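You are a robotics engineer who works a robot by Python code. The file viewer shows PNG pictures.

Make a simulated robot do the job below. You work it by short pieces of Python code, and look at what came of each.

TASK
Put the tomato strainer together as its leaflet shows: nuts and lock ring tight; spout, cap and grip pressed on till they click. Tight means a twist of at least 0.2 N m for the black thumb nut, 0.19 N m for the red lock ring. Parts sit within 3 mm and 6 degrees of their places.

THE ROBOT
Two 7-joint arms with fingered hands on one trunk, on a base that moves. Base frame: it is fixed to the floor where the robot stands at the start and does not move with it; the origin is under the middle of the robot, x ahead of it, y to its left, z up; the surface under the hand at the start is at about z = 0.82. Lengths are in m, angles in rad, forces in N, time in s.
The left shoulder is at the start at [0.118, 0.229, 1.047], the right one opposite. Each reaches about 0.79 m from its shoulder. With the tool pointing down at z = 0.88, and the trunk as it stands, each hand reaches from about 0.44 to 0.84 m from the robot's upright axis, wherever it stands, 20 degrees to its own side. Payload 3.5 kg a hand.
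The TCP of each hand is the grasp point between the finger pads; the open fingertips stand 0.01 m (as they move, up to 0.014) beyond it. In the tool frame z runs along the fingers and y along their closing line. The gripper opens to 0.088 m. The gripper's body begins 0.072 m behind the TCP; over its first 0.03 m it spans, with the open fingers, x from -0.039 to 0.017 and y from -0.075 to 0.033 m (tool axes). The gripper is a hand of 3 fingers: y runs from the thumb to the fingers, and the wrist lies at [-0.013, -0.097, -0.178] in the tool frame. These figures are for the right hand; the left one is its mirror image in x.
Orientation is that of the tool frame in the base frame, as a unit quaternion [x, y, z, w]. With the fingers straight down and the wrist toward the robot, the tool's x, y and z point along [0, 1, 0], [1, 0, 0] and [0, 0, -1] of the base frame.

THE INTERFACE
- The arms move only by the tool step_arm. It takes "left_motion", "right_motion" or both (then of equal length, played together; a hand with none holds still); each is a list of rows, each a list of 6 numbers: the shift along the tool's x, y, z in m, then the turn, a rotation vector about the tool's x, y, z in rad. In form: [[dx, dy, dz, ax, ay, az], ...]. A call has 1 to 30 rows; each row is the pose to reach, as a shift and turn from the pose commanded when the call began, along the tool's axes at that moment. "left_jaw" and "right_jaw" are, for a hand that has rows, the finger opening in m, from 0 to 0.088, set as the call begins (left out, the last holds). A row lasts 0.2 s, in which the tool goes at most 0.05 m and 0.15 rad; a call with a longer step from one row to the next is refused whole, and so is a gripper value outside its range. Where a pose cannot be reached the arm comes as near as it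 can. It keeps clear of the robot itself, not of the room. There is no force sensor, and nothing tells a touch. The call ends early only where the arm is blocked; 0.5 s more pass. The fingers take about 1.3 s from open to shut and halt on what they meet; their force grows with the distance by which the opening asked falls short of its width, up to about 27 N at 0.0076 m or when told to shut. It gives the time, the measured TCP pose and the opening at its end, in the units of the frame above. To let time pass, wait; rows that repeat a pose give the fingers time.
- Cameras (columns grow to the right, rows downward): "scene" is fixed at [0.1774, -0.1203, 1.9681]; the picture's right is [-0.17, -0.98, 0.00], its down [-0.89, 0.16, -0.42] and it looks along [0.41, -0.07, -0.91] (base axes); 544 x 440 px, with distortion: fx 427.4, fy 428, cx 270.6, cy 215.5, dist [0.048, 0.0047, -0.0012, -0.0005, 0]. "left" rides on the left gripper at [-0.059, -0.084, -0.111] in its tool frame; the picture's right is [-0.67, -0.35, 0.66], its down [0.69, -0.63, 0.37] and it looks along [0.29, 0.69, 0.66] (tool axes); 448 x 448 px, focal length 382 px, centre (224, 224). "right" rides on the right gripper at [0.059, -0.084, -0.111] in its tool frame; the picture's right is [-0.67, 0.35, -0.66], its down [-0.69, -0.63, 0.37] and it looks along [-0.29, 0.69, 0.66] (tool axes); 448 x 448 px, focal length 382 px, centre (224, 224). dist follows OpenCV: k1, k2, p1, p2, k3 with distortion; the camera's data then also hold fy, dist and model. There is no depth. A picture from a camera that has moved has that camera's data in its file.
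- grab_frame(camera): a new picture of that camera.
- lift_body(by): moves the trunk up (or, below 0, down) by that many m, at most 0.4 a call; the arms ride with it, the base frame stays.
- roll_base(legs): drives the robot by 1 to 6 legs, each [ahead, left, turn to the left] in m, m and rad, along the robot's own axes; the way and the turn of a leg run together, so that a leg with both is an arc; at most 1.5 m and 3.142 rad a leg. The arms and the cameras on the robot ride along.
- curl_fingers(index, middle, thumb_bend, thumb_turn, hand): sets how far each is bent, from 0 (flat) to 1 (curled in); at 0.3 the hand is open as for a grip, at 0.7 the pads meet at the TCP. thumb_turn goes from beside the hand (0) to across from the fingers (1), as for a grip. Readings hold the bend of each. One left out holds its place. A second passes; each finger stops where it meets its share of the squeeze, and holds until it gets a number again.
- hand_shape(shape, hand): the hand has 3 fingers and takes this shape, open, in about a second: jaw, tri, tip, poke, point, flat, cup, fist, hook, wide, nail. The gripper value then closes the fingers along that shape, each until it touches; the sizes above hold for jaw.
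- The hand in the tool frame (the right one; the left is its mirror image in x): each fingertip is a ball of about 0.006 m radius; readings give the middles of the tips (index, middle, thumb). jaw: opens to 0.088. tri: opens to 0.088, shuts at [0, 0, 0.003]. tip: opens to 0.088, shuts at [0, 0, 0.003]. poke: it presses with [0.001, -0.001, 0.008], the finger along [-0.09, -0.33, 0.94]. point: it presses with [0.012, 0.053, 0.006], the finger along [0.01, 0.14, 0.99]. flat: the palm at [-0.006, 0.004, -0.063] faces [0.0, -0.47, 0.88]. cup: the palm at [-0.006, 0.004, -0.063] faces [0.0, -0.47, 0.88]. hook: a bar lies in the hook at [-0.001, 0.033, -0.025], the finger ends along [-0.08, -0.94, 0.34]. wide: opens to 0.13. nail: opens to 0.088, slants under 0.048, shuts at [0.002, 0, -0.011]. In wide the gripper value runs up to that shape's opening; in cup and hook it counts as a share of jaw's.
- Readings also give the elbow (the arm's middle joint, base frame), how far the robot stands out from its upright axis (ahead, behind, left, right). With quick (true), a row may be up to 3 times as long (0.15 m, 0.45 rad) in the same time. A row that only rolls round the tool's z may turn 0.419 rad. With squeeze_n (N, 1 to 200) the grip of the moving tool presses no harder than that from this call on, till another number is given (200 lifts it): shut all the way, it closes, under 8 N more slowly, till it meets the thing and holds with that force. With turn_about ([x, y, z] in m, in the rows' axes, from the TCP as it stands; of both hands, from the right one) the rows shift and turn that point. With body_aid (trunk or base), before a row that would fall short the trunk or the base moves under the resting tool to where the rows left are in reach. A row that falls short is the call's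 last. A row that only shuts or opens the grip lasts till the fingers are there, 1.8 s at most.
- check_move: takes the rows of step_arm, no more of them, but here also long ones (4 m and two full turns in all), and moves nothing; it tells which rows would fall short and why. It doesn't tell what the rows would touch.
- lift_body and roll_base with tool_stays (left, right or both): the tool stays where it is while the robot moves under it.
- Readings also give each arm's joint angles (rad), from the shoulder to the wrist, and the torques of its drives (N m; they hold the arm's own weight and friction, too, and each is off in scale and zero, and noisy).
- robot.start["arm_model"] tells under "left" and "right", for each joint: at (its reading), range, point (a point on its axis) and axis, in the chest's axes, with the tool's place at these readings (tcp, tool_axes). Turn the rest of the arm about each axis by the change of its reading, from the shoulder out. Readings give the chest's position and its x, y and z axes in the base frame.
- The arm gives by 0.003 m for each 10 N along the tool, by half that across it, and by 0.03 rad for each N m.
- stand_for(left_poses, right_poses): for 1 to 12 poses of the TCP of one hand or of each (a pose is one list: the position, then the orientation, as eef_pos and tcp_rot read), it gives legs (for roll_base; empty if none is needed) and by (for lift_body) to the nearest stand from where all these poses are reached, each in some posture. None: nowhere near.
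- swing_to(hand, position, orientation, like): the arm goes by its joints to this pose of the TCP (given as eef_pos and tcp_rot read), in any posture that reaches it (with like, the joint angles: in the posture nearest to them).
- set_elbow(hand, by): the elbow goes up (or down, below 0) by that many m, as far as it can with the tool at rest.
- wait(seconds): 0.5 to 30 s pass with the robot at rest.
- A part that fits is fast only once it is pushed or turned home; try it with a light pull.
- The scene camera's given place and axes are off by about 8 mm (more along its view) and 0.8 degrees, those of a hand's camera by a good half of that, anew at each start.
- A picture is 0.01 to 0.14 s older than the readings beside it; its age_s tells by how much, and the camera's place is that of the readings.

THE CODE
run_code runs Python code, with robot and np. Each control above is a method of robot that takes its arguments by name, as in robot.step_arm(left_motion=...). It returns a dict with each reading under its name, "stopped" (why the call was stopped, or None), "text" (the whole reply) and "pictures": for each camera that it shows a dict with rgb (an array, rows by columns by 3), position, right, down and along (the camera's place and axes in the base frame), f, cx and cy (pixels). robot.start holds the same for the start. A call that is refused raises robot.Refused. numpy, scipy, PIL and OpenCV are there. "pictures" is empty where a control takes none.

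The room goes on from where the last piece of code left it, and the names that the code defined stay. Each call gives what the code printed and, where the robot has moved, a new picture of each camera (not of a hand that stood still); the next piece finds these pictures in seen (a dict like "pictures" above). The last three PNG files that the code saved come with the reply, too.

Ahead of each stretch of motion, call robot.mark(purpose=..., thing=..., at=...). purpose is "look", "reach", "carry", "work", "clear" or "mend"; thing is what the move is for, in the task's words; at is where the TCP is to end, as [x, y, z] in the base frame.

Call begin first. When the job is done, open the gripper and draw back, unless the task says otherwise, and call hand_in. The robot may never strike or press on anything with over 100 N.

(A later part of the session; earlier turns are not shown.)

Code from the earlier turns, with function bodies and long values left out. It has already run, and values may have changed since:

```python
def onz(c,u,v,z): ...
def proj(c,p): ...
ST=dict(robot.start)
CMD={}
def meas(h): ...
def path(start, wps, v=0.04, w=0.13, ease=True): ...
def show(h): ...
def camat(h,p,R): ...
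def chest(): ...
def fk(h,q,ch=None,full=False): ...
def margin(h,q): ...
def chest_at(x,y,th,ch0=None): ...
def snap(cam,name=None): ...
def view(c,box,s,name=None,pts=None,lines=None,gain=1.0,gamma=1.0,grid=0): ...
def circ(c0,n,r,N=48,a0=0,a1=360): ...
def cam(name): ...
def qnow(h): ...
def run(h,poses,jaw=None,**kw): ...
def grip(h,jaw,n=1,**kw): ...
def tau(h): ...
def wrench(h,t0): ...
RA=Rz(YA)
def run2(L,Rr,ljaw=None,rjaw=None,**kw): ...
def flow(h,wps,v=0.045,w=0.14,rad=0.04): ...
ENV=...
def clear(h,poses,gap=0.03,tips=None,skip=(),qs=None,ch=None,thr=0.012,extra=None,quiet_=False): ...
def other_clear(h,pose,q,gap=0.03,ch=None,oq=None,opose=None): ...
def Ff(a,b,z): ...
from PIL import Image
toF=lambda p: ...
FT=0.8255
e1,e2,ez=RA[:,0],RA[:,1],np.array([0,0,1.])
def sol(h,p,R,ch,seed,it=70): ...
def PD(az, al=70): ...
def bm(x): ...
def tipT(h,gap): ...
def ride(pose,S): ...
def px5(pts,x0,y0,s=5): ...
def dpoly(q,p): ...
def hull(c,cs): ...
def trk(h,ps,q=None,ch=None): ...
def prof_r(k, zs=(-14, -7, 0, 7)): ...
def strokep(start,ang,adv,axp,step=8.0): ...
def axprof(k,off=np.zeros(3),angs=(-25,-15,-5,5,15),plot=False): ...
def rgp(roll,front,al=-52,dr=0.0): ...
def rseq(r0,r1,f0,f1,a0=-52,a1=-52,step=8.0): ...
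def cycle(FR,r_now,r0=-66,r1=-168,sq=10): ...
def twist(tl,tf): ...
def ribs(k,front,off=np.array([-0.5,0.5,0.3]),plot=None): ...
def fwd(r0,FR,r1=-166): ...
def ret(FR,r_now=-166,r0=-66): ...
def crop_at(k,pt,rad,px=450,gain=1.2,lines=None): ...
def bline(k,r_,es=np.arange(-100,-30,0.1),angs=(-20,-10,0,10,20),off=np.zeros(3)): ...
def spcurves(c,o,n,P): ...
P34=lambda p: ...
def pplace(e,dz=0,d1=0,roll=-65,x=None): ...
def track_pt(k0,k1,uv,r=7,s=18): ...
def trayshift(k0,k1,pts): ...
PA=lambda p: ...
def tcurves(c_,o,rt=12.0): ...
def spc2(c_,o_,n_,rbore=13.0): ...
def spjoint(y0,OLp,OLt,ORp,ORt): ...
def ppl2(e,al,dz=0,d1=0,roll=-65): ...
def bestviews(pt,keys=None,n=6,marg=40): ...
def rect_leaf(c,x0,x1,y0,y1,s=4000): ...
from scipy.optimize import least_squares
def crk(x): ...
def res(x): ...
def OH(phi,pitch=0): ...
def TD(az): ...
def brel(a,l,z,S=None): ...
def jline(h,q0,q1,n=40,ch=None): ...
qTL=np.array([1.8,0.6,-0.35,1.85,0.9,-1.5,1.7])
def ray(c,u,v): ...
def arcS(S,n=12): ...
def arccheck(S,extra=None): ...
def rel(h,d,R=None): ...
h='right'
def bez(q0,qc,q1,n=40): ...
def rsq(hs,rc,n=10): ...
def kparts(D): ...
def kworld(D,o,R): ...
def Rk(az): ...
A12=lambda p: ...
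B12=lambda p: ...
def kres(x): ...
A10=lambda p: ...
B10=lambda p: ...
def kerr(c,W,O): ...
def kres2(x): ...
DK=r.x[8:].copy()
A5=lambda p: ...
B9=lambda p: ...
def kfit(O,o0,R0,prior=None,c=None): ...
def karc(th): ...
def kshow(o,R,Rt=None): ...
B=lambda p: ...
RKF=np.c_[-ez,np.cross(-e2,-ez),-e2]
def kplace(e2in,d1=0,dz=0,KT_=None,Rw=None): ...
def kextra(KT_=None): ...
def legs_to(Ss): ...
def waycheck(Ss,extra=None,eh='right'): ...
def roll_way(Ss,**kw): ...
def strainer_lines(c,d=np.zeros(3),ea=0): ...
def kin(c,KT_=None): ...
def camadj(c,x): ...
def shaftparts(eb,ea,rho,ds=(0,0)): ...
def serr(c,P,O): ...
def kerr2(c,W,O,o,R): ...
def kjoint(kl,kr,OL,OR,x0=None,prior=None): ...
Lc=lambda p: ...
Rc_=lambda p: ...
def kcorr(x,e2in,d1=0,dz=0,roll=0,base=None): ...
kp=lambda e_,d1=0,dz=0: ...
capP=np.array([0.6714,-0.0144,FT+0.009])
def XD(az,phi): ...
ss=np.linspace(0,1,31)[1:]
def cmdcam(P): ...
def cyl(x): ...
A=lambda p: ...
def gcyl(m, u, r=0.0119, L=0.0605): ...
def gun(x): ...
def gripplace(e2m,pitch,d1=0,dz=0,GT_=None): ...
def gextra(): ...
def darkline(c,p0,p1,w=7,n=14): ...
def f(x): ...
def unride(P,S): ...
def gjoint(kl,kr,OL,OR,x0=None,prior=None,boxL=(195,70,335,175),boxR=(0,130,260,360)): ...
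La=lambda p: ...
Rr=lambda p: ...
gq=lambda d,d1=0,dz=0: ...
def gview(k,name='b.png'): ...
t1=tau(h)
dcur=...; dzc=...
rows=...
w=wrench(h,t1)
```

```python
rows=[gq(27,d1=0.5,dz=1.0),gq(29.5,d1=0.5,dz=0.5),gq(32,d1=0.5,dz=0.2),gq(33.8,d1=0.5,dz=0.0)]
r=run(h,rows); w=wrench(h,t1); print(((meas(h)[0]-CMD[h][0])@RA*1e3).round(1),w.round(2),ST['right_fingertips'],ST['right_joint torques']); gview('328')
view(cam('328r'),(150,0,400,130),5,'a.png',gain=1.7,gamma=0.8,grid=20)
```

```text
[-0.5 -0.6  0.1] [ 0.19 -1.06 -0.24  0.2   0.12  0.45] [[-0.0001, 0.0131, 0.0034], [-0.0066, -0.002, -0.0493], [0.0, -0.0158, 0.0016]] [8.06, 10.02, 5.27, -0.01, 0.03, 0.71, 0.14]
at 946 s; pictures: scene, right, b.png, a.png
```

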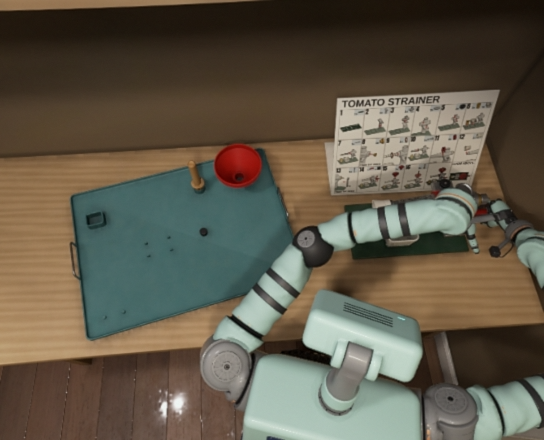

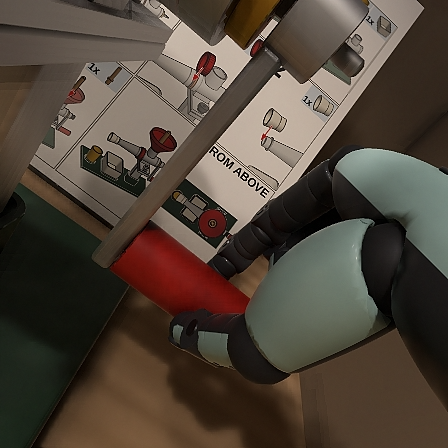

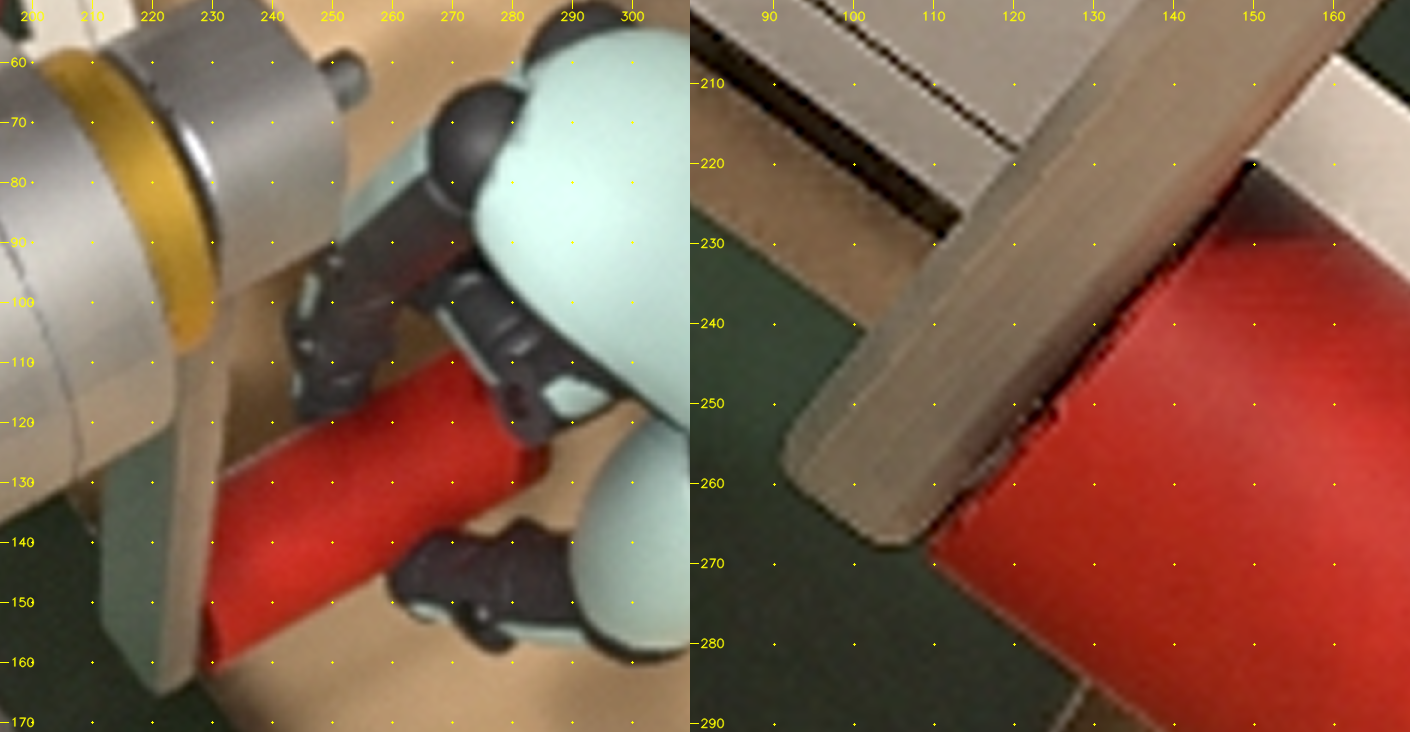

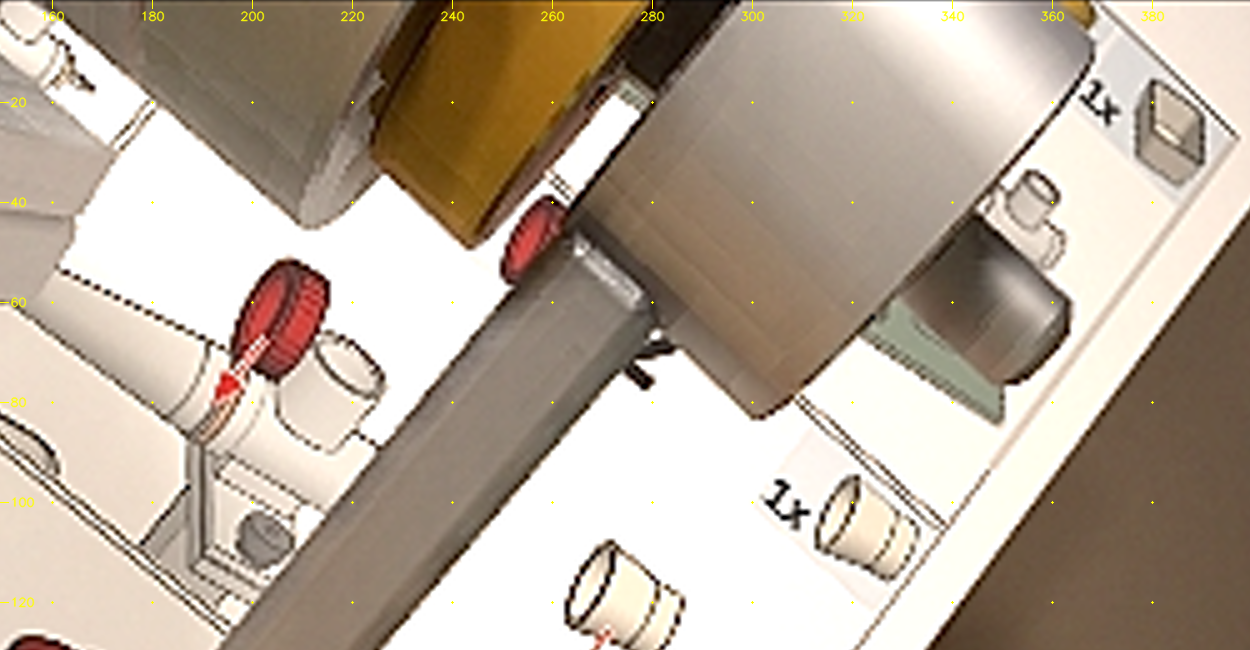

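```python
r=run(h,[gq(34.2,d1=0.5,dz=0.9),gq(34.6,d1=0.5,dz=1.6)]); w=wrench(h,t1); print(((meas(h)[0]-CMD[h][0])@RA*1e3).round(1),w.round(2),ST['right_fingertips'],ST['right_joint torques']); gview('329')
view(cam('329r'),(150,0,400,130),5,'a.png',gain=1.7,gamma=0.8,grid=20)
```

```text
[-0.1  0.1  0.6] [ 1.35 -1.52 -1.57  0.25  0.07  0.53] [[-0.0003, 0.0119, 0.0037], [-0.0066, -0.002, -0.0493], [0.0, -0.0158, 0.0016]] [8.2, 10.37, 5.88, 0.1, 0.05, 0.74, 0.16]
at 946 s; pictures: scene, b.png, a.png
```

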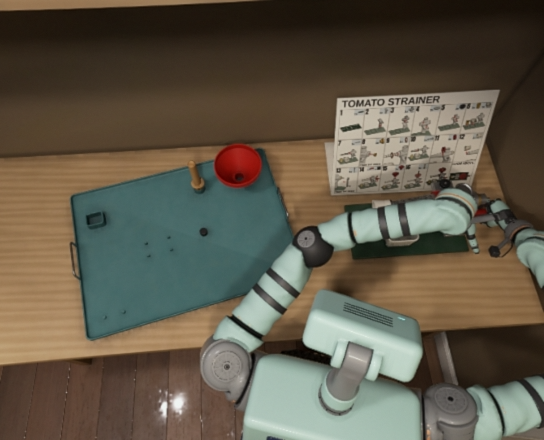

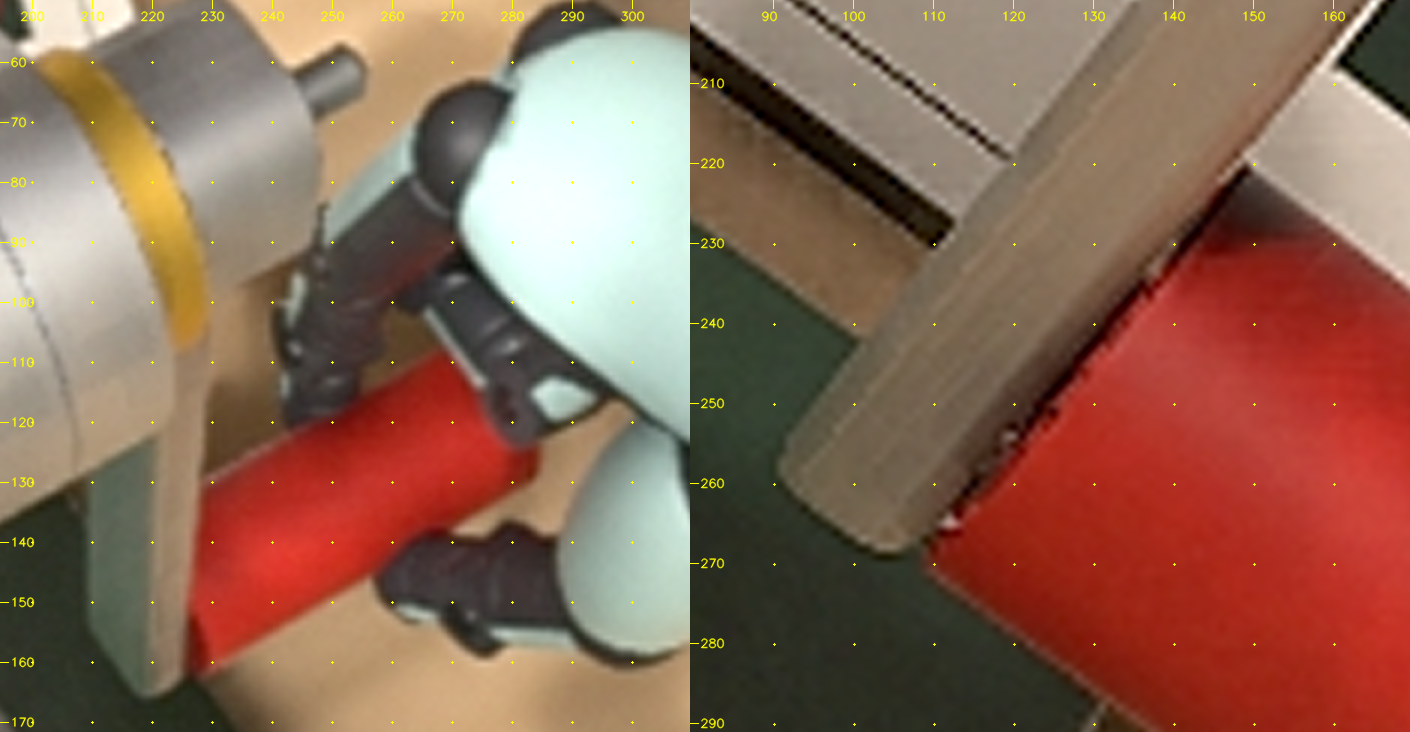

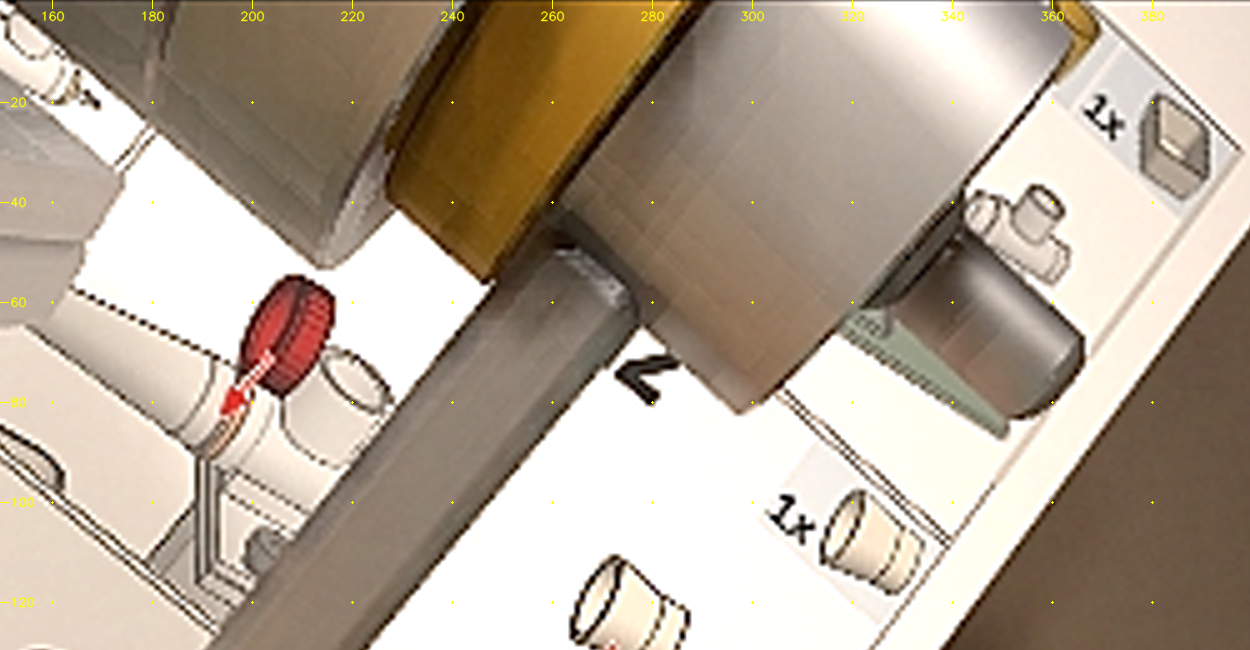

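```python
ENV['gripon']=('c',Ff(0,-68,-62),Ff(0,-129,-62),0.0125,0.0125)
cs=snap('scene','329s'); view(cs,(188,216,220,248),24,'a.png',gain=1.6,grid=5)
print(bestviews([0.6714,-0.0144,0.835],n=10,marg=15))
AL=63
for S in [(0.09,-0.10,-0.1),(0.09,-0.08,-0.3),(0.05,-0.10,0.0),(0.08,-0.18,0.0),(0.04,-0.05,-0.2),(0.08,-0.2,-0.15)]:
    ch=chest_at(*S)
    for az in (35,50,65):
        P_=(capP+ez*0.001,PD(az,AL)); q,er=sol(h,*P_,ch,np.array([1.85,0.4,-1.75,1.8,0.6,-1.6,-2.4]))
        c_=[a for a in clear(h,[P_],tips=tipT(h,0.035),qs=[q],ch=ch,quiet_=True,skip=('cap',)) if 'tip' not in a[3]][:3]
        print(S,az,round(er,4),round(margin(h,q).min(),2),q.round(2),fk(h,q,ch,True)[2][3].round(2),[(float(a[0]),a[1],a[3]) for a in c_])
```

```text
[(0.258, '148la', array([322.,  17.])), (0.259, '148lb', array([321.,  20.])), (0.262, '145l', array([320.,  22.])), (0.265, '148ld', array([330.,  31.])), (0.266, '148lc', array([330.,  31.])), (0.294, '147l', array([355.,  71.])), (0.295, '144l', array([363.,  79.])), (0.328, '304r', array([ 90., 423.])), (0.336, '215l', array([178., 373.])), (0.336, '305r', array([128., 349.]))]
(0.09, -0.1, -0.1) 35 0.0 0.59 [ 1.98  0.19 -1.74  1.63  1.13 -1.98 -2.26] [ 0.49 -0.28  1.03] [(18.1, 'rimnear', 'wrist'), (116.0, 'hopper', 'index'), (116.0, 'hoprim', 'index')]
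(0.09, -0.1, -0.1) 50 0.0 0.6 [ 2.06  0.32 -1.86  1.77  0.85 -1.61 -2.4 ] [ 0.49 -0.32  1.06] [(18.9, 'rimnear', 'wrist'), (108.4, 'hopper', 'index'), (108.4, 'hoprim', 'index')]
(0.09, -0.1, -0.1) 65 0.0001 0.55 [ 2.14  0.41 -2.01  1.82  0.52 -1.22 -2.45] [ 0.49 -0.34  1.1 ] [(24.1, 'rimnear', 'wrist'), (97.3, 'rimright', 'fore'), (99.2, 'hopper', 'index')]
(0.09, -0.08, -0.3) 35 0.0001 0.41 [ 2.05  0.   -1.75  1.46  1.02 -1.74 -2.43] [ 0.44 -0.28  1.04] [(18.1, 'rimnear', 'wrist'), (116.0, 'hopper', 'index'), (116.0, 'hoprim', 'index')]
(0.09, -0.08, -0.3) 50 0.0001 0.51 [ 2.15  0.12 -1.9   1.59  0.78 -1.37 -2.49] [ 0.44 -0.31  1.07] [(18.9, 'rimnear', 'wrist'), (108.4, 'hopper', 'index'), (108.4, 'hoprim', 'index')]
(0.09, -0.08, -0.3) 65 0.0001 0.53 [ 2.22  0.2  -2.04  1.62  0.43 -1.   -2.45] [ 0.44 -0.32  1.1 ] [(24.1, 'rimnear', 'wrist'), (99.2, 'hopper', 'index'), (99.2, 'hoprim', 'index')]
(0.05, -0.1, 0.0) 35 0.0 0.69 [ 1.95  0.32 -1.76  1.62  1.08 -1.92 -2.31] [ 0.48 -0.28  1.04] [(18.1, 'rimnear', 'wrist'), (116.0, 'hopper', 'index'), (116.0, 'hoprim', 'index')]
(0.05, -0.1, 0.0) 50 0.0001 0.56 [ 2.03  0.45 -1.89  1.75  0.81 -1.55 -2.44] [ 0.48 -0.32  1.07] [(18.9, 'rimnear', 'wrist'), (108.4, 'hopper', 'index'), (108.4, 'hoprim', 'index')]
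(0.05, -0.1, 0.0) 65 0.0001 0.52 [ 2.11  0.54 -2.04  1.79  0.47 -1.16 -2.48] [ 0.47 -0.34  1.09] [(24.1, 'rimnear', 'wrist'), (97.3, 'rimright', 'fore'), (99.2, 'hopper', 'index')]
(0.08, -0.18, 0.0) 35 0.0 0.47 [ 1.97  0.07 -1.71  1.39  1.17 -1.98 -2.32] [ 0.48 -0.29  1.02] [(18.1, 'rimnear', 'wrist'), (106.8, 'rimright', 'fore'), (116.0, 'hopper', 'index')]
(0.08, -0.18, 0.0) 50 0.0001 0.56 [ 2.04  0.21 -1.82  1.57  0.94 -1.64 -2.44] [ 0.5  -0.33  1.05] [(18.9, 'rimnear', 'wrist'), (104.6, 'rimright', 'fore'), (108.4, 'hopper', 'index')]
(0.08, -0.18, 0.0) 65 0.0001 0.52 [ 2.13  0.31 -1.98  1.66  0.66 -1.26 -2.48] [ 0.5  -0.35  1.08] [(24.1, 'rimnear', 'wrist'), (94.8, 'rimright', 'fore'), (99.2, 'hopper', 'index')]
(0.04, -0.05, -0.2) 35 0.0001 0.54 [ 2.03  0.2  -1.81  1.49  0.96 -1.64 -2.46] [ 0.42 -0.27  1.05] [(18.1, 'rimnear', 'wrist'), (116.0, 'hopper', 'index'), (116.0, 'hoprim', 'index')]
(0.04, -0.05, -0.2) 50 0.0001 0.5 [ 2.12  0.3  -1.97  1.6   0.7  -1.26 -2.5 ] [ 0.42 -0.3   1.08] [(18.9, 'rimnear', 'wrist'), (108.4, 'hopper', 'index'), (108.4, 'hoprim', 'index')]
(0.04, -0.05, -0.2) 65 0.0001 0.47 [ 2.17  0.37 -2.1   1.6   0.33 -0.9  -2.46] [ 0.41 -0.31  1.1 ] [(24.1, 'rimnear', 'wrist'), (99.2, 'hopper', 'index'), (99.2, 'hoprim', 'index')]
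(0.08, -0.2, -0.15) 35 0.0001 0.18 [ 2.02 -0.22 -1.69  1.04  1.07 -1.74 -2.54] [ 0.43 -0.29  1.01] [(18.1, 'rimnear', 'wrist'), (107.4, 'rimright', 'fore'), (116.0, 'hopper', 'index')]
(0.08, -0.2, -0.15) 50 0.0001 0.34 [ 2.1  -0.06 -1.82  1.28  0.92 -1.43 -2.59] [ 0.45 -0.33  1.04] [(18.9, 'rimnear', 'wrist'), (103.7, 'rimright', 'fore'), (108.4, 'hopper', 'index')]
(0.08, -0.2, -0.15) 65 0.0001 0.44 [ 2.2   0.04 -1.98  1.39  0.67 -1.05 -2.56] [ 0.45 -0.35  1.08] [(24.1, 'rimnear', 'wrist'), (94.1, 'rimright', 'fore'), (99.2, 'hopper', 'index')]
at 946 s; pictures: a.png
```

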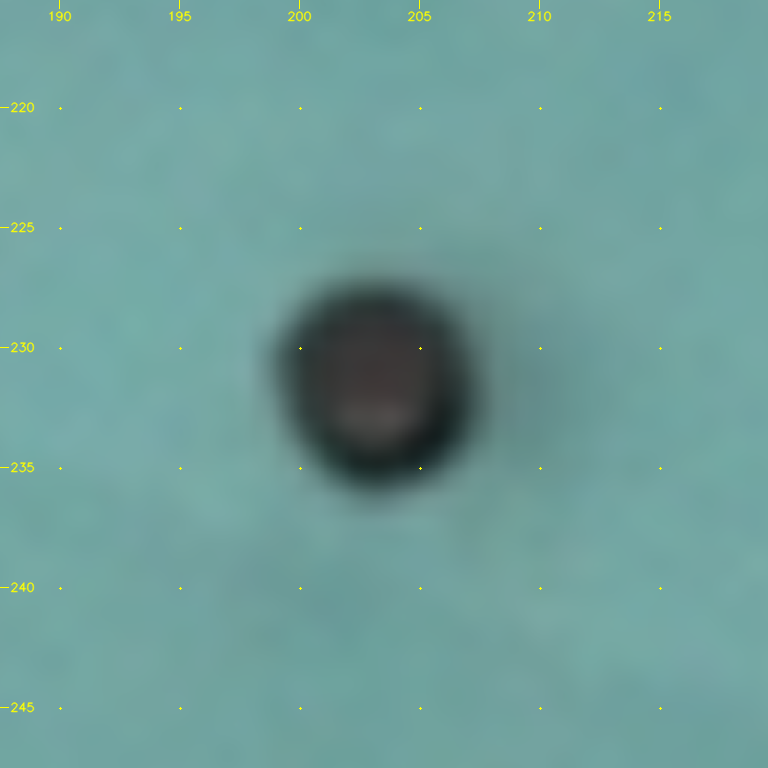

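```python
capP=np.r_[onz(cam('329s'),203.2,231.4,FT+0.009)]; print(capP)
SCp=(0.0,0.03,-0.35); chC=chest_at(*SCp); AZP=50
PKc=(capP+ez*0.001,PD(AZP,AL)); qKc,er=sol(h,*PKc,chC,np.array([2.1,0.2,-1.9,1.4,0.7,-1.2,-2.5])); print(qKc.round(2),er,fk(h,qKc,chC,True)[2][3].round(2))
Pw=(CMD[h][0]-CMD[h][1][:,2]*0.05-e2*0.006-e1*0.012,CMD[h][1]); print(toF(Pw[0]))
rowsW=[CMD[h],(CMD[h][0]-CMD[h][1][:,2]*0.001,CMD[h][1])]+path(CMD[h],[(CMD[h][0]-CMD[h][1][:,2]*0.022,CMD[h][1]),Pw],0.012,0.1); qW=trk(h,rowsW); clear(h,rowsW,tips=tipT(h,0.044),qs=qW,thr=0.03)
ql=qnow('left'); dl=CMD['left'][0]-fk('left',ql)[0]; psl=[(p+dl*(1-s)**2,R) for (p,R),s in zip(jline('left',ql,qTL,30),ss)]
rowsL=path(CMD['left'],psl,0.042,0.14); qL=trk('left',rowsL); oL=clear('left',rowsL,gap=0.061,qs=qL,thr=0.05)
WAYC=[(-0.025,-0.17,-0.40),SCp]
print(sorted((clear(h,[ride(Pw,Sx)],tips=tipT(h,0.044),qs=[qW[-1]],ch=chest_at(*Sx),quiet_=True)[0]+(i,) for i,Sx in enumerate(legs_to(WAYC)[1])),key=lambda o:o[0])[:5])
st=ride(Pw,SCp); print(toF(st[0]))
dP=np.array([np.cos(np.radians(AZP)),np.sin(np.radians(AZP)),0])
PVc=(PKc[0]-dP*0.035+ez*0.035,PKc[1]); qVc,_=sol(h,*PVc,chC,qKc); print(qVc.round(2),proj(camat(h,*PVc),capP))
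qs=bez(qW[-1],np.array([1.8,1.0,-1.3,1.85,1.5,-1.2,-0.7]),qVc,30); psR=[(fk(h,q,chC)[0]+(st[0]-fk(h,qW[-1],chC)[0])*(1-s)**2+np.array([-0.03,0,0.04])*np.sin(np.pi*s),fk(h,q,chC)[1]) for q,s in zip(qs,ss)]; psR[-1]=PVc
rowsR=path(st,psR,0.042,0.14); qR=trk(h,rowsR,qW[-1],chC); clear(h,rowsR,tips=tipT(h,0.044),qs=qR,ch=chC,thr=0.05); print([p.round(2).tolist() for p,R in rowsR[::3]])
print(min(other_clear(h,p_,q_,0.044,chC,qTL,fk('left',qTL,chC)) for p_,q_ in zip(rowsR,qR)))
```

```text
[ 0.6732 -0.0132  0.8345]
[ 2.17  0.22 -2.11  1.36  0.51 -0.86 -2.53] 8.993784904645238e-05 [ 0.34 -0.24  1.08]
[ -30.6373 -119.1341  -13.4832]
trk n 8 maxerr 0.0 min margin 0.81 max dq 0.04 end [ 1.16  1.68 -0.79  1.69  2.05 -0.6   0.15]
clear: [(7.1, 'gripon', 0, 'thumbtip'), (13.9, 'shaft', 3, 'index'), (16.1, 'crankpin', 0, 'thumbtip'), (23.3, 'crankhub', 0, 'palm'), (26.7, 'crank', 0, 'index')]
trk n 12 maxerr 0.0 min margin 0.53 max dq 0.10 end [ 1.88  0.78 -0.54  1.86  0.93 -1.38  1.85]
clear: [(32.3, 'inlet', 0, 'middle'), (42.4, 'lring', 0, 'middle'), (47.0, 'collar', 0, 'middle')]
[(np.float64(9.1), 'plate', 0, 'indextip', 11), (np.float64(12.8), 'plate', 0, 'indextip', 10), (np.float64(16.4), 'plate', 0, 'indextip', 12), (np.float64(22.0), 'plate', 0, 'indextip', 9), (np.float64(26.9), 'shaft', 0, 'index', 0)]
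[-107.1611  128.7455  -13.4832]
[ 2.26  0.36 -2.11  1.57  0.52 -0.91 -2.5 ] [169.4762 338.8029]
trk n 39 maxerr 0.0 min margin 0.43 max dq 0.10 end [ 2.22  0.38 -2.05  1.57  0.53 -0.93 -2.57]
clear: [(34.0, 'cap', 38, 'thumbtip'), (37.4, 'tray', 38, 'indextip'), (40.9, 'table', 38, 'indextip'), (41.6, 'rimright', 17, 'indextip'), (46.3, 'cup', 4, 'indextip')]
[[0.48, -0.52, 0.94], [0.5, -0.46, 0.92], [0.51, -0.42, 0.9], [0.53, -0.38, 0.9], [0.55, -0.34, 0.9], [0.57, -0.3, 0.9], [0.59, -0.26, 0.91], [0.61, -0.22, 0.91], [0.62, -0.18, 0.91], [0.63, -0.15, 0.91], [0.64, -0.11, 0.9], [0.65, -0.08, 0.89], [0.65, -0.05, 0.88]]
(np.float64(0.123), 'cam', 'fore')
at 946 s; pictures: none, as the robot has not moved
```

```python
Pw=(Ff(-62,-116,-15),CMD[h][1])
rowsW=[CMD[h],(CMD[h][0]-CMD[h][1][:,2]*0.001,CMD[h][1])]+flow(h,[(CMD[h][0]-CMD[h][1][:,2]*0.016-e1*0.003,CMD[h][1]),Pw],v=0.012,w=0.1,rad=0.012); qW=trk(h,rowsW); o=clear(h,rowsW,tips=tipT(h,0.044),qs=qW,thr=0.03)
print(sorted((clear(h,[ride(Pw,Sx)],tips=tipT(h,0.044),qs=[qW[-1]],ch=chest_at(*Sx),quiet_=True)[0]+(i,) for i,Sx in enumerate(legs_to(WAYC)[1])),key=lambda o:o[0])[:3])
robot.mark(purpose='clear',thing='grip',at=Pw[0].tolist())
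if o[0][0]>4:
    r=run2([CMD['left']]*2+rowsL,rowsW,rjaw=0.044); print(ST['left_elbow'],ST['right_elbow']); c=snap('right','330r')
    Wk=kworld(DK,Ff(-2.5,-59.5,32.5),RKF); view(c,(0,0,448,448),2.2,'a.png',gain=1.3,gamma=0.8,lines=[(proj(c,v),1) for v in Wk.values()]); waycheck(WAYC)
```

```text
trk n 10 maxerr 0.0 min margin 0.72 max dq 0.05 end [ 1.04  1.81 -0.75  1.8   2.14 -0.5   0.07]
clear: [(7.1, 'gripon', 0, 'thumbtip'), (14.4, 'shaft', 2, 'index'), (16.1, 'crankpin', 0, 'thumbtip'), (23.3, 'crankhub', 0, 'palm'), (26.7, 'crank', 0, 'index')]
[(np.float64(40.5), 'plate', 0, 'indextip', 11), (np.float64(41.9), 'rightwall', 0, 'wrist', 0), (np.float64(42.0), 'plate', 0, 'indextip', 12)]
left t 950.9 pos [ 0.6009 -0.4449  1.2922] err [-4.2465  2.6801  0.7424] rot err [ 0.2638 -0.3609  0.1853] gap 0.0609 
   q [1.934, 0.826, -0.597, 1.862, 0.948, -1.363, 1.892] tau [12.69, 3.07, 4.88, -1.58, -0.34, 0.11, 0.02]
right t 950.9 pos [ 0.5    -0.7767  0.9421] err [1.7601 0.3608 0.1   ] rot err [ 0.0482 -0.1294  0.3059] gap 0.0441 
   q [1.197, 1.812, -0.911, 1.803, 2.142, -0.478, 0.063] tau [6.11, 11.03, 5.27, -0.54, -0.03, 0.5, 0.1]
[0.5795, -0.0582, 1.1035] [0.0521, -0.7559, 1.0867]
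base margin to table 0.015
left (np.float64(169.8), 'table', 0, 'upper', 0)
right (np.float64(38.8), 'plate', 0, 'indextip', 11)
at 951 s; pictures: scene, right, left, a.png
```

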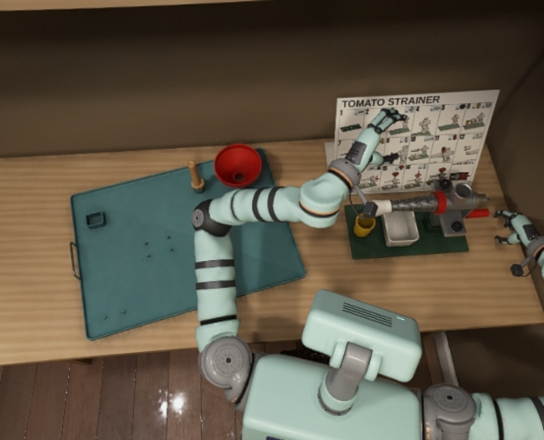

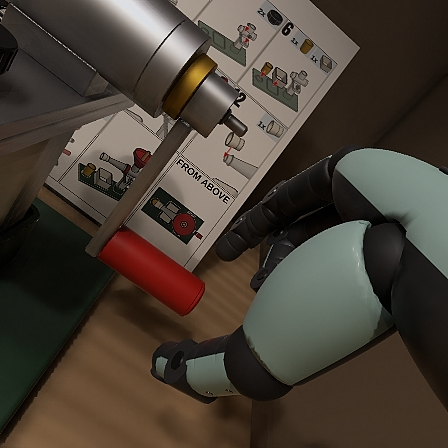

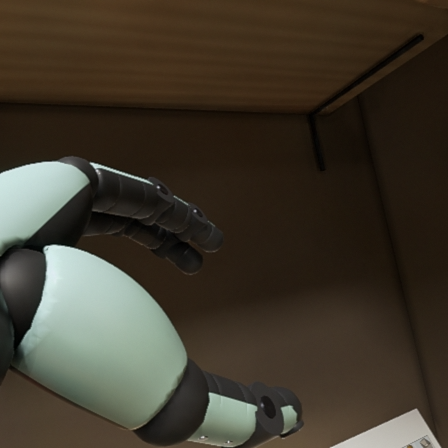

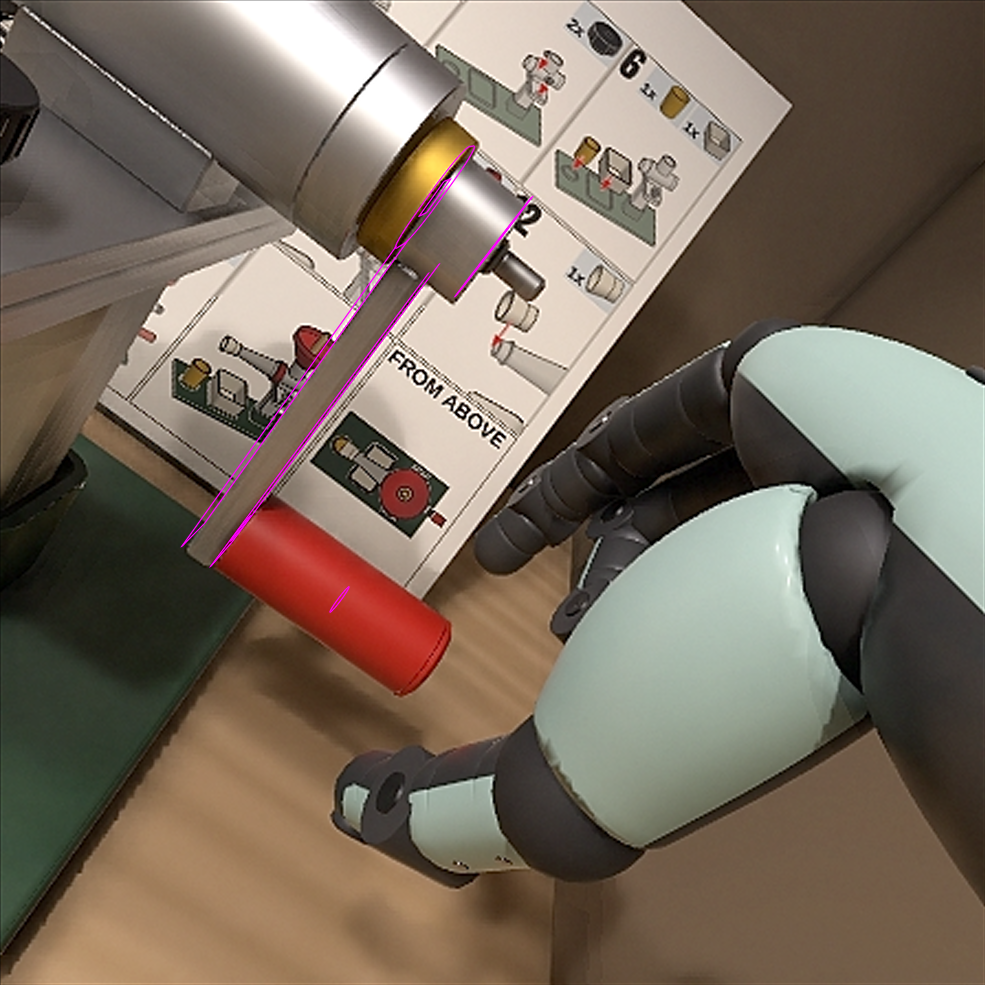

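```python
robot.mark(purpose='reach',thing='cap',at=capP.tolist())
r=roll_way(WAYC); chN=chest(); q0=qnow(h); yP=PKc[1][:,1]
PVc=(PKc[0]-dP*0.032+ez*0.03-yP*0.012,PKc[1]); qVc,_=sol(h,*PVc,chN,qKc); print(qVc.round(2),proj(camat(h,*PVc),capP))
qs=bez(q0,np.array([1.8,1.0,-1.3,1.85,1.5,-1.2,-0.7]),qVc,30); d0=CMD[h][0]-fk(h,q0)[0]
psR=[(fk(h,q)[0]+d0*(1-s)**2+np.array([-0.03,0,0.055])*np.sin(np.pi*s),fk(h,q)[1]) for q,s in zip(qs,ss)]; psR[-1]=PVc
rowsR=path(CMD[h],psR,0.042,0.145); qR=trk(h,rowsR); o=clear(h,rowsR,tips=tipT(h,0.044),qs=qR,thr=0.05); oc=min(other_clear(h,p_,q_,0.044) for p_,q_ in zip(rowsR,qR)); print(oc)
if o[0][0]>22 and oc[0]>0.05 and np.abs(np.diff(qR,axis=0)).max()<0.3:
    r=run(h,rowsR,0.038); show(h); print(ST['right_elbow'],ST['right_fingertips']); c=snap('right','331r')
    view(c,(70,220,250,400),5.5,'a.png',gain=1.8,gamma=0.8,grid=20,lines=[hull(c,[circ(np.r_[capP[:2],FT],ez,0.0105),circ(np.r_[capP[:2],FT+0.0175],ez,0.0105)])])
```

```text
None base [0.0024, 0.0221, -0.344] stands [0.646, 0.249, 0.396, 0.592] t 953.9
[ 2.25  0.34 -2.09  1.59  0.54 -0.96 -2.49] [181.3172 313.1857]
trk n 38 maxerr 0.0 min margin 0.44 max dq 0.10 end [ 2.21  0.37 -2.03  1.59  0.55 -0.98 -2.56]
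clear: [(23.6, 'cap', 37, 'indextip'), (32.4, 'tray', 37, 'indextip'), (35.9, 'table', 37, 'indextip'), (46.5, 'rimnear', 37, 'wrist')]
(np.float64(0.174), 'fore', 'thumbtip')
right t 962.9 pos [ 0.6429 -0.0325  0.8634] err [-0.5351 -2.4709 -2.1   ] rot err [-0.3515  0.1509 -0.2367] gap 0.0383 
   q [2.119, 0.414, -1.909, 1.595, 0.56, -1.025, -2.7] tau [11.15, 6.38, 4.48, -0.68, -0.44, -0.51, -0.05]
[0.3304, -0.2989, 1.0879] [[-0.0009, 0.0252, 0.0029], [-0.0091, -0.0034, -0.0399], [0.0005, -0.0256, 0.0043]]
at 963 s; pictures: scene, right, left, a.png
```

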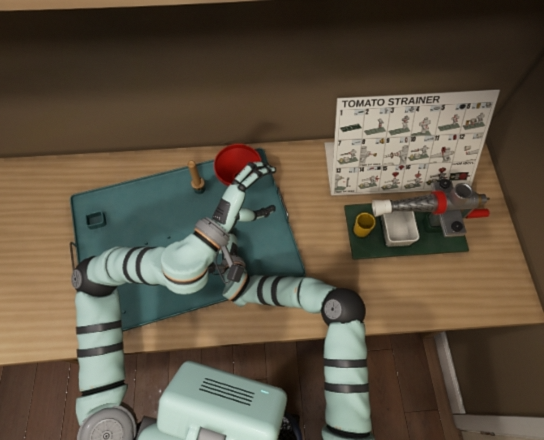

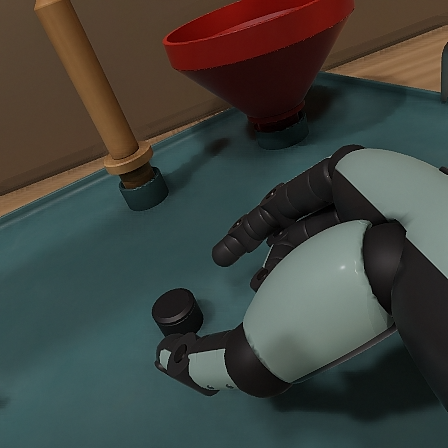

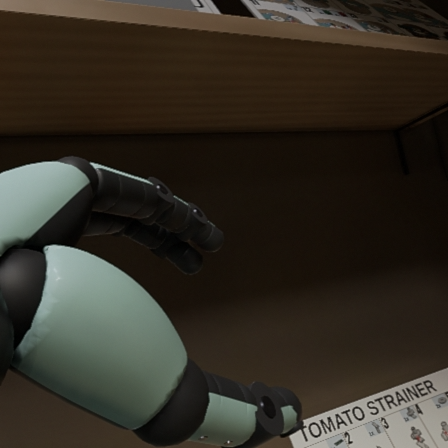

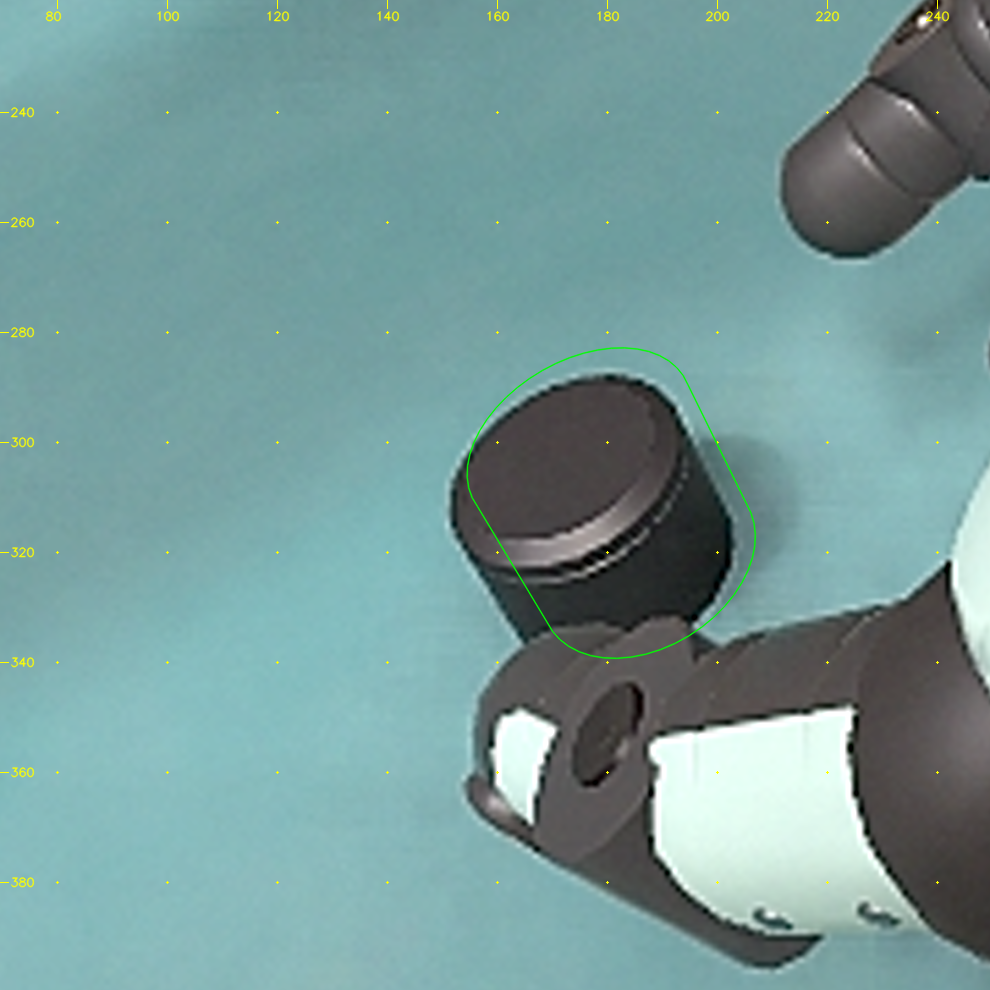

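```python
c=cam('331r'); A=lambda p:px5(p,70,220,5.5)
silC=A([(610,373),(660,393),(690,432),(730,515),(732,565),(700,620),(520,633),(470,560),(449,500),(470,445),(530,397)]); topC=A([(655,425),(620,495),(550,535),(490,535)])
def ccyl(m,u,r,L,ch_=0.0015): return [circ(m,u,r),circ(m-u*(L-ch_),u,r),circ(m-u*L,u,r-ch_)]
def f(x):
    G=ccyl(np.r_[x[:2],FT],-ez,x[2],x[3],x[4]); return np.r_[dpoly(hull(c,G),silC),dpoly(proj(c,G[2]),topC)]
r=least_squares(f,[capP[0],capP[1],0.0105,0.0165,0.0015],x_scale=1e-3); xc_=r.x; print(xc_,r.fun.round(1))
pm,Rm=c['tool']; cap_m=np.r_[xc_[:2],FT]; cap_c=CMD[h][0]+CMD[h][1]@(Rm.T@(cap_m-pm)); print(cap_m,cap_c)
```

```text
[ 0.6726 -0.0142  0.0109  0.0163  0.0017] [-0.2  0.4 -0.5 -0.1  0.  -0.   0.5 -0.1 -0.1 -0.4  0.6  0.2  0.2  0.  -0.3]
[ 0.6726 -0.0142  0.8255] [ 0.6732 -0.0114  0.8278]
at 963 s; pictures: none, as the robot has not moved
```

```python
cC=camat(h,*CMD[h]); r=least_squares(lambda x:np.r_[dpoly(hull(cC,ccyl(np.r_[x[:2],FT],-ez,x[2],x[3],x[4])),silC),dpoly(proj(cC,ccyl(np.r_[x[:2],FT],-ez,x[2],x[3],x[4])[2]),topC)],xc_,x_scale=1e-3); print(r.x)
capE=(r.x[:2]*0.55+xc_[:2]*0.45); print(capE)
RC=PD(AZP,AL); PKc=(np.r_[capE,FT+0.0092]-RC@np.array([0,-0.0005,0.003]),RC)
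ENV['cap']=('c',np.r_[capE,0.82],np.r_[capE,FT+0.0163],0.011,0.011)
rows=flow(h,[(PKc[0]-dP*0.014+ez*0.014,RC),PKc],v=0.011,w=0.05,rad=0.01); q2=trk(h,rows); o=clear(h,rows,tips=np.array(ST['right_fingertips']),qs=q2,thr=0.02)
t0=tau(h); r=run(h,rows); show(h); print(wrench(h,t0).round(1)); c=snap('right','332r')
view(c,(130,220,290,380),6,'a.png',gain=1.8,gamma=0.8,grid=20,lines=[hull(cC_:=camat(h,*CMD[h]),ccyl(np.r_[capE,FT],-ez,*xc_[2:]))])
```

```text
[ 0.6755 -0.0111  0.0111  0.0165  0.0017]
[ 0.6742 -0.0125]
trk n 6 maxerr 0.0 min margin 0.37 max dq 0.05 end [ 2.18  0.23 -2.1   1.39  0.52 -0.88 -2.53]
clear: [(2.2, 'tray', 5, 'indextip'), (5.7, 'table', 5, 'indextip'), (7.6, 'cap', 5, 'thumbtip'), (19.7, 'rimnear', 5, 'wrist')]
right t 964.8 pos [ 0.673  -0.0162  0.8347] err [ 0.158  -1.3143 -1.362 ] rot err [-0.2973  0.1762 -0.3253] gap 0.0383 
   q [2.103, 0.274, -1.986, 1.381, 0.524, -0.911, -2.665] tau [11.46, 7.09, 3.72, -1.37, -0.46, -0.49, 0.04]
[-2.4  1.3  0.9 -0.2  0.1 -0.4]
at 965 s; pictures: scene, right, a.png
```

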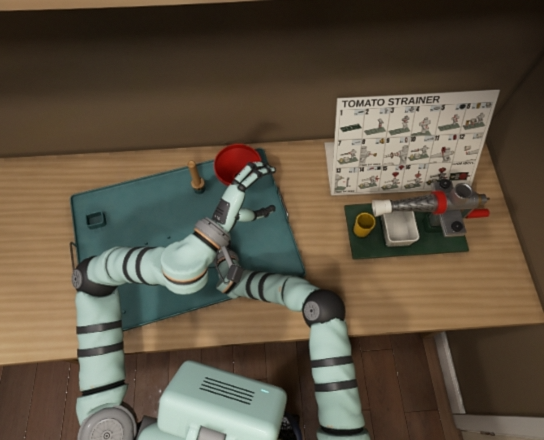

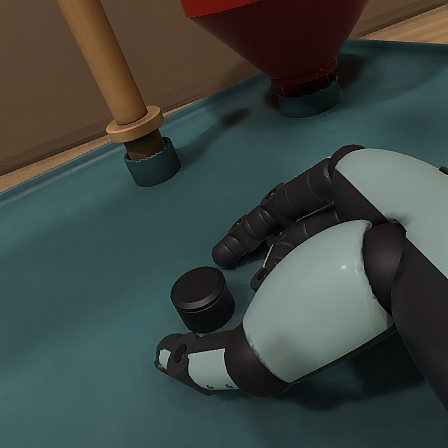

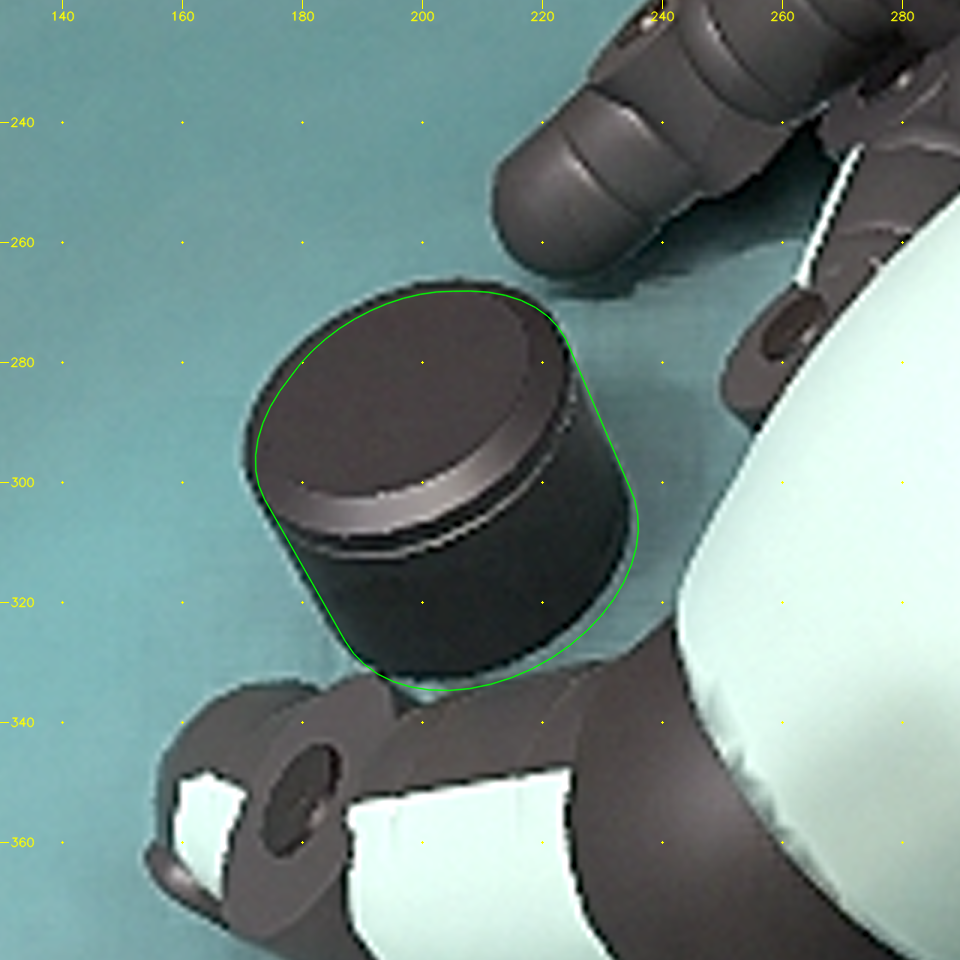

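```python
r=grip(h,0.0,squeeze_n=13); c=snap('right','333r')
robot.mark(purpose='carry',thing='cap',at=Ff(0,-85,33).tolist())
r=run(h,path(CMD[h],[(CMD[h][0]+ez*0.012,RC),(CMD[h][0]+ez*0.035-dP*0.01,RC)],0.013,0.1)); show(h); print(ST['right_fingertips']); c=snap('right','334r')
Image.fromarray(np.hstack([view(cam(k),(150,240,260,350),8,gain=2.0,gamma=0.8,grid=20) for k in ('333r','334r')])).save('a.png')
```

```text
right t 966.5 pos [ 0.673  -0.0161  0.8343] err [ 0.158  -1.2143 -1.762 ] rot err [-0.2973  0.1762 -0.3253] gap 0.017 
   q [2.105, 0.276, -1.986, 1.384, 0.524, -0.911, -2.665] tau [11.66, 6.37, 3.6, -1.25, -0.44, -0.44, 0.03]
tips [[0.0001, 0.0131, 0.0035], [-0.0073, -0.0028, -0.0447], [0.0001, -0.0153, 0.0022]] bend [0.64, 0.97, 0.62, 1.0]
right t 967.7 pos [ 0.6666 -0.0243  0.8708] err [ 0.1859 -1.7539 -0.262 ] rot err [-0.2973  0.1762 -0.3253] gap 0.0159 
   q [2.187, 0.344, -1.979, 1.477, 0.586, -0.916, -2.683] tau [11.38, 6.52, 3.68, -1.69, -0.4, -0.31, -0.02]
[[-0.0003, 0.0119, 0.0021], [-0.007, -0.0026, -0.05], [0.0008, -0.0157, 0.0018]]
at 968 s; pictures: scene, right, a.png
```

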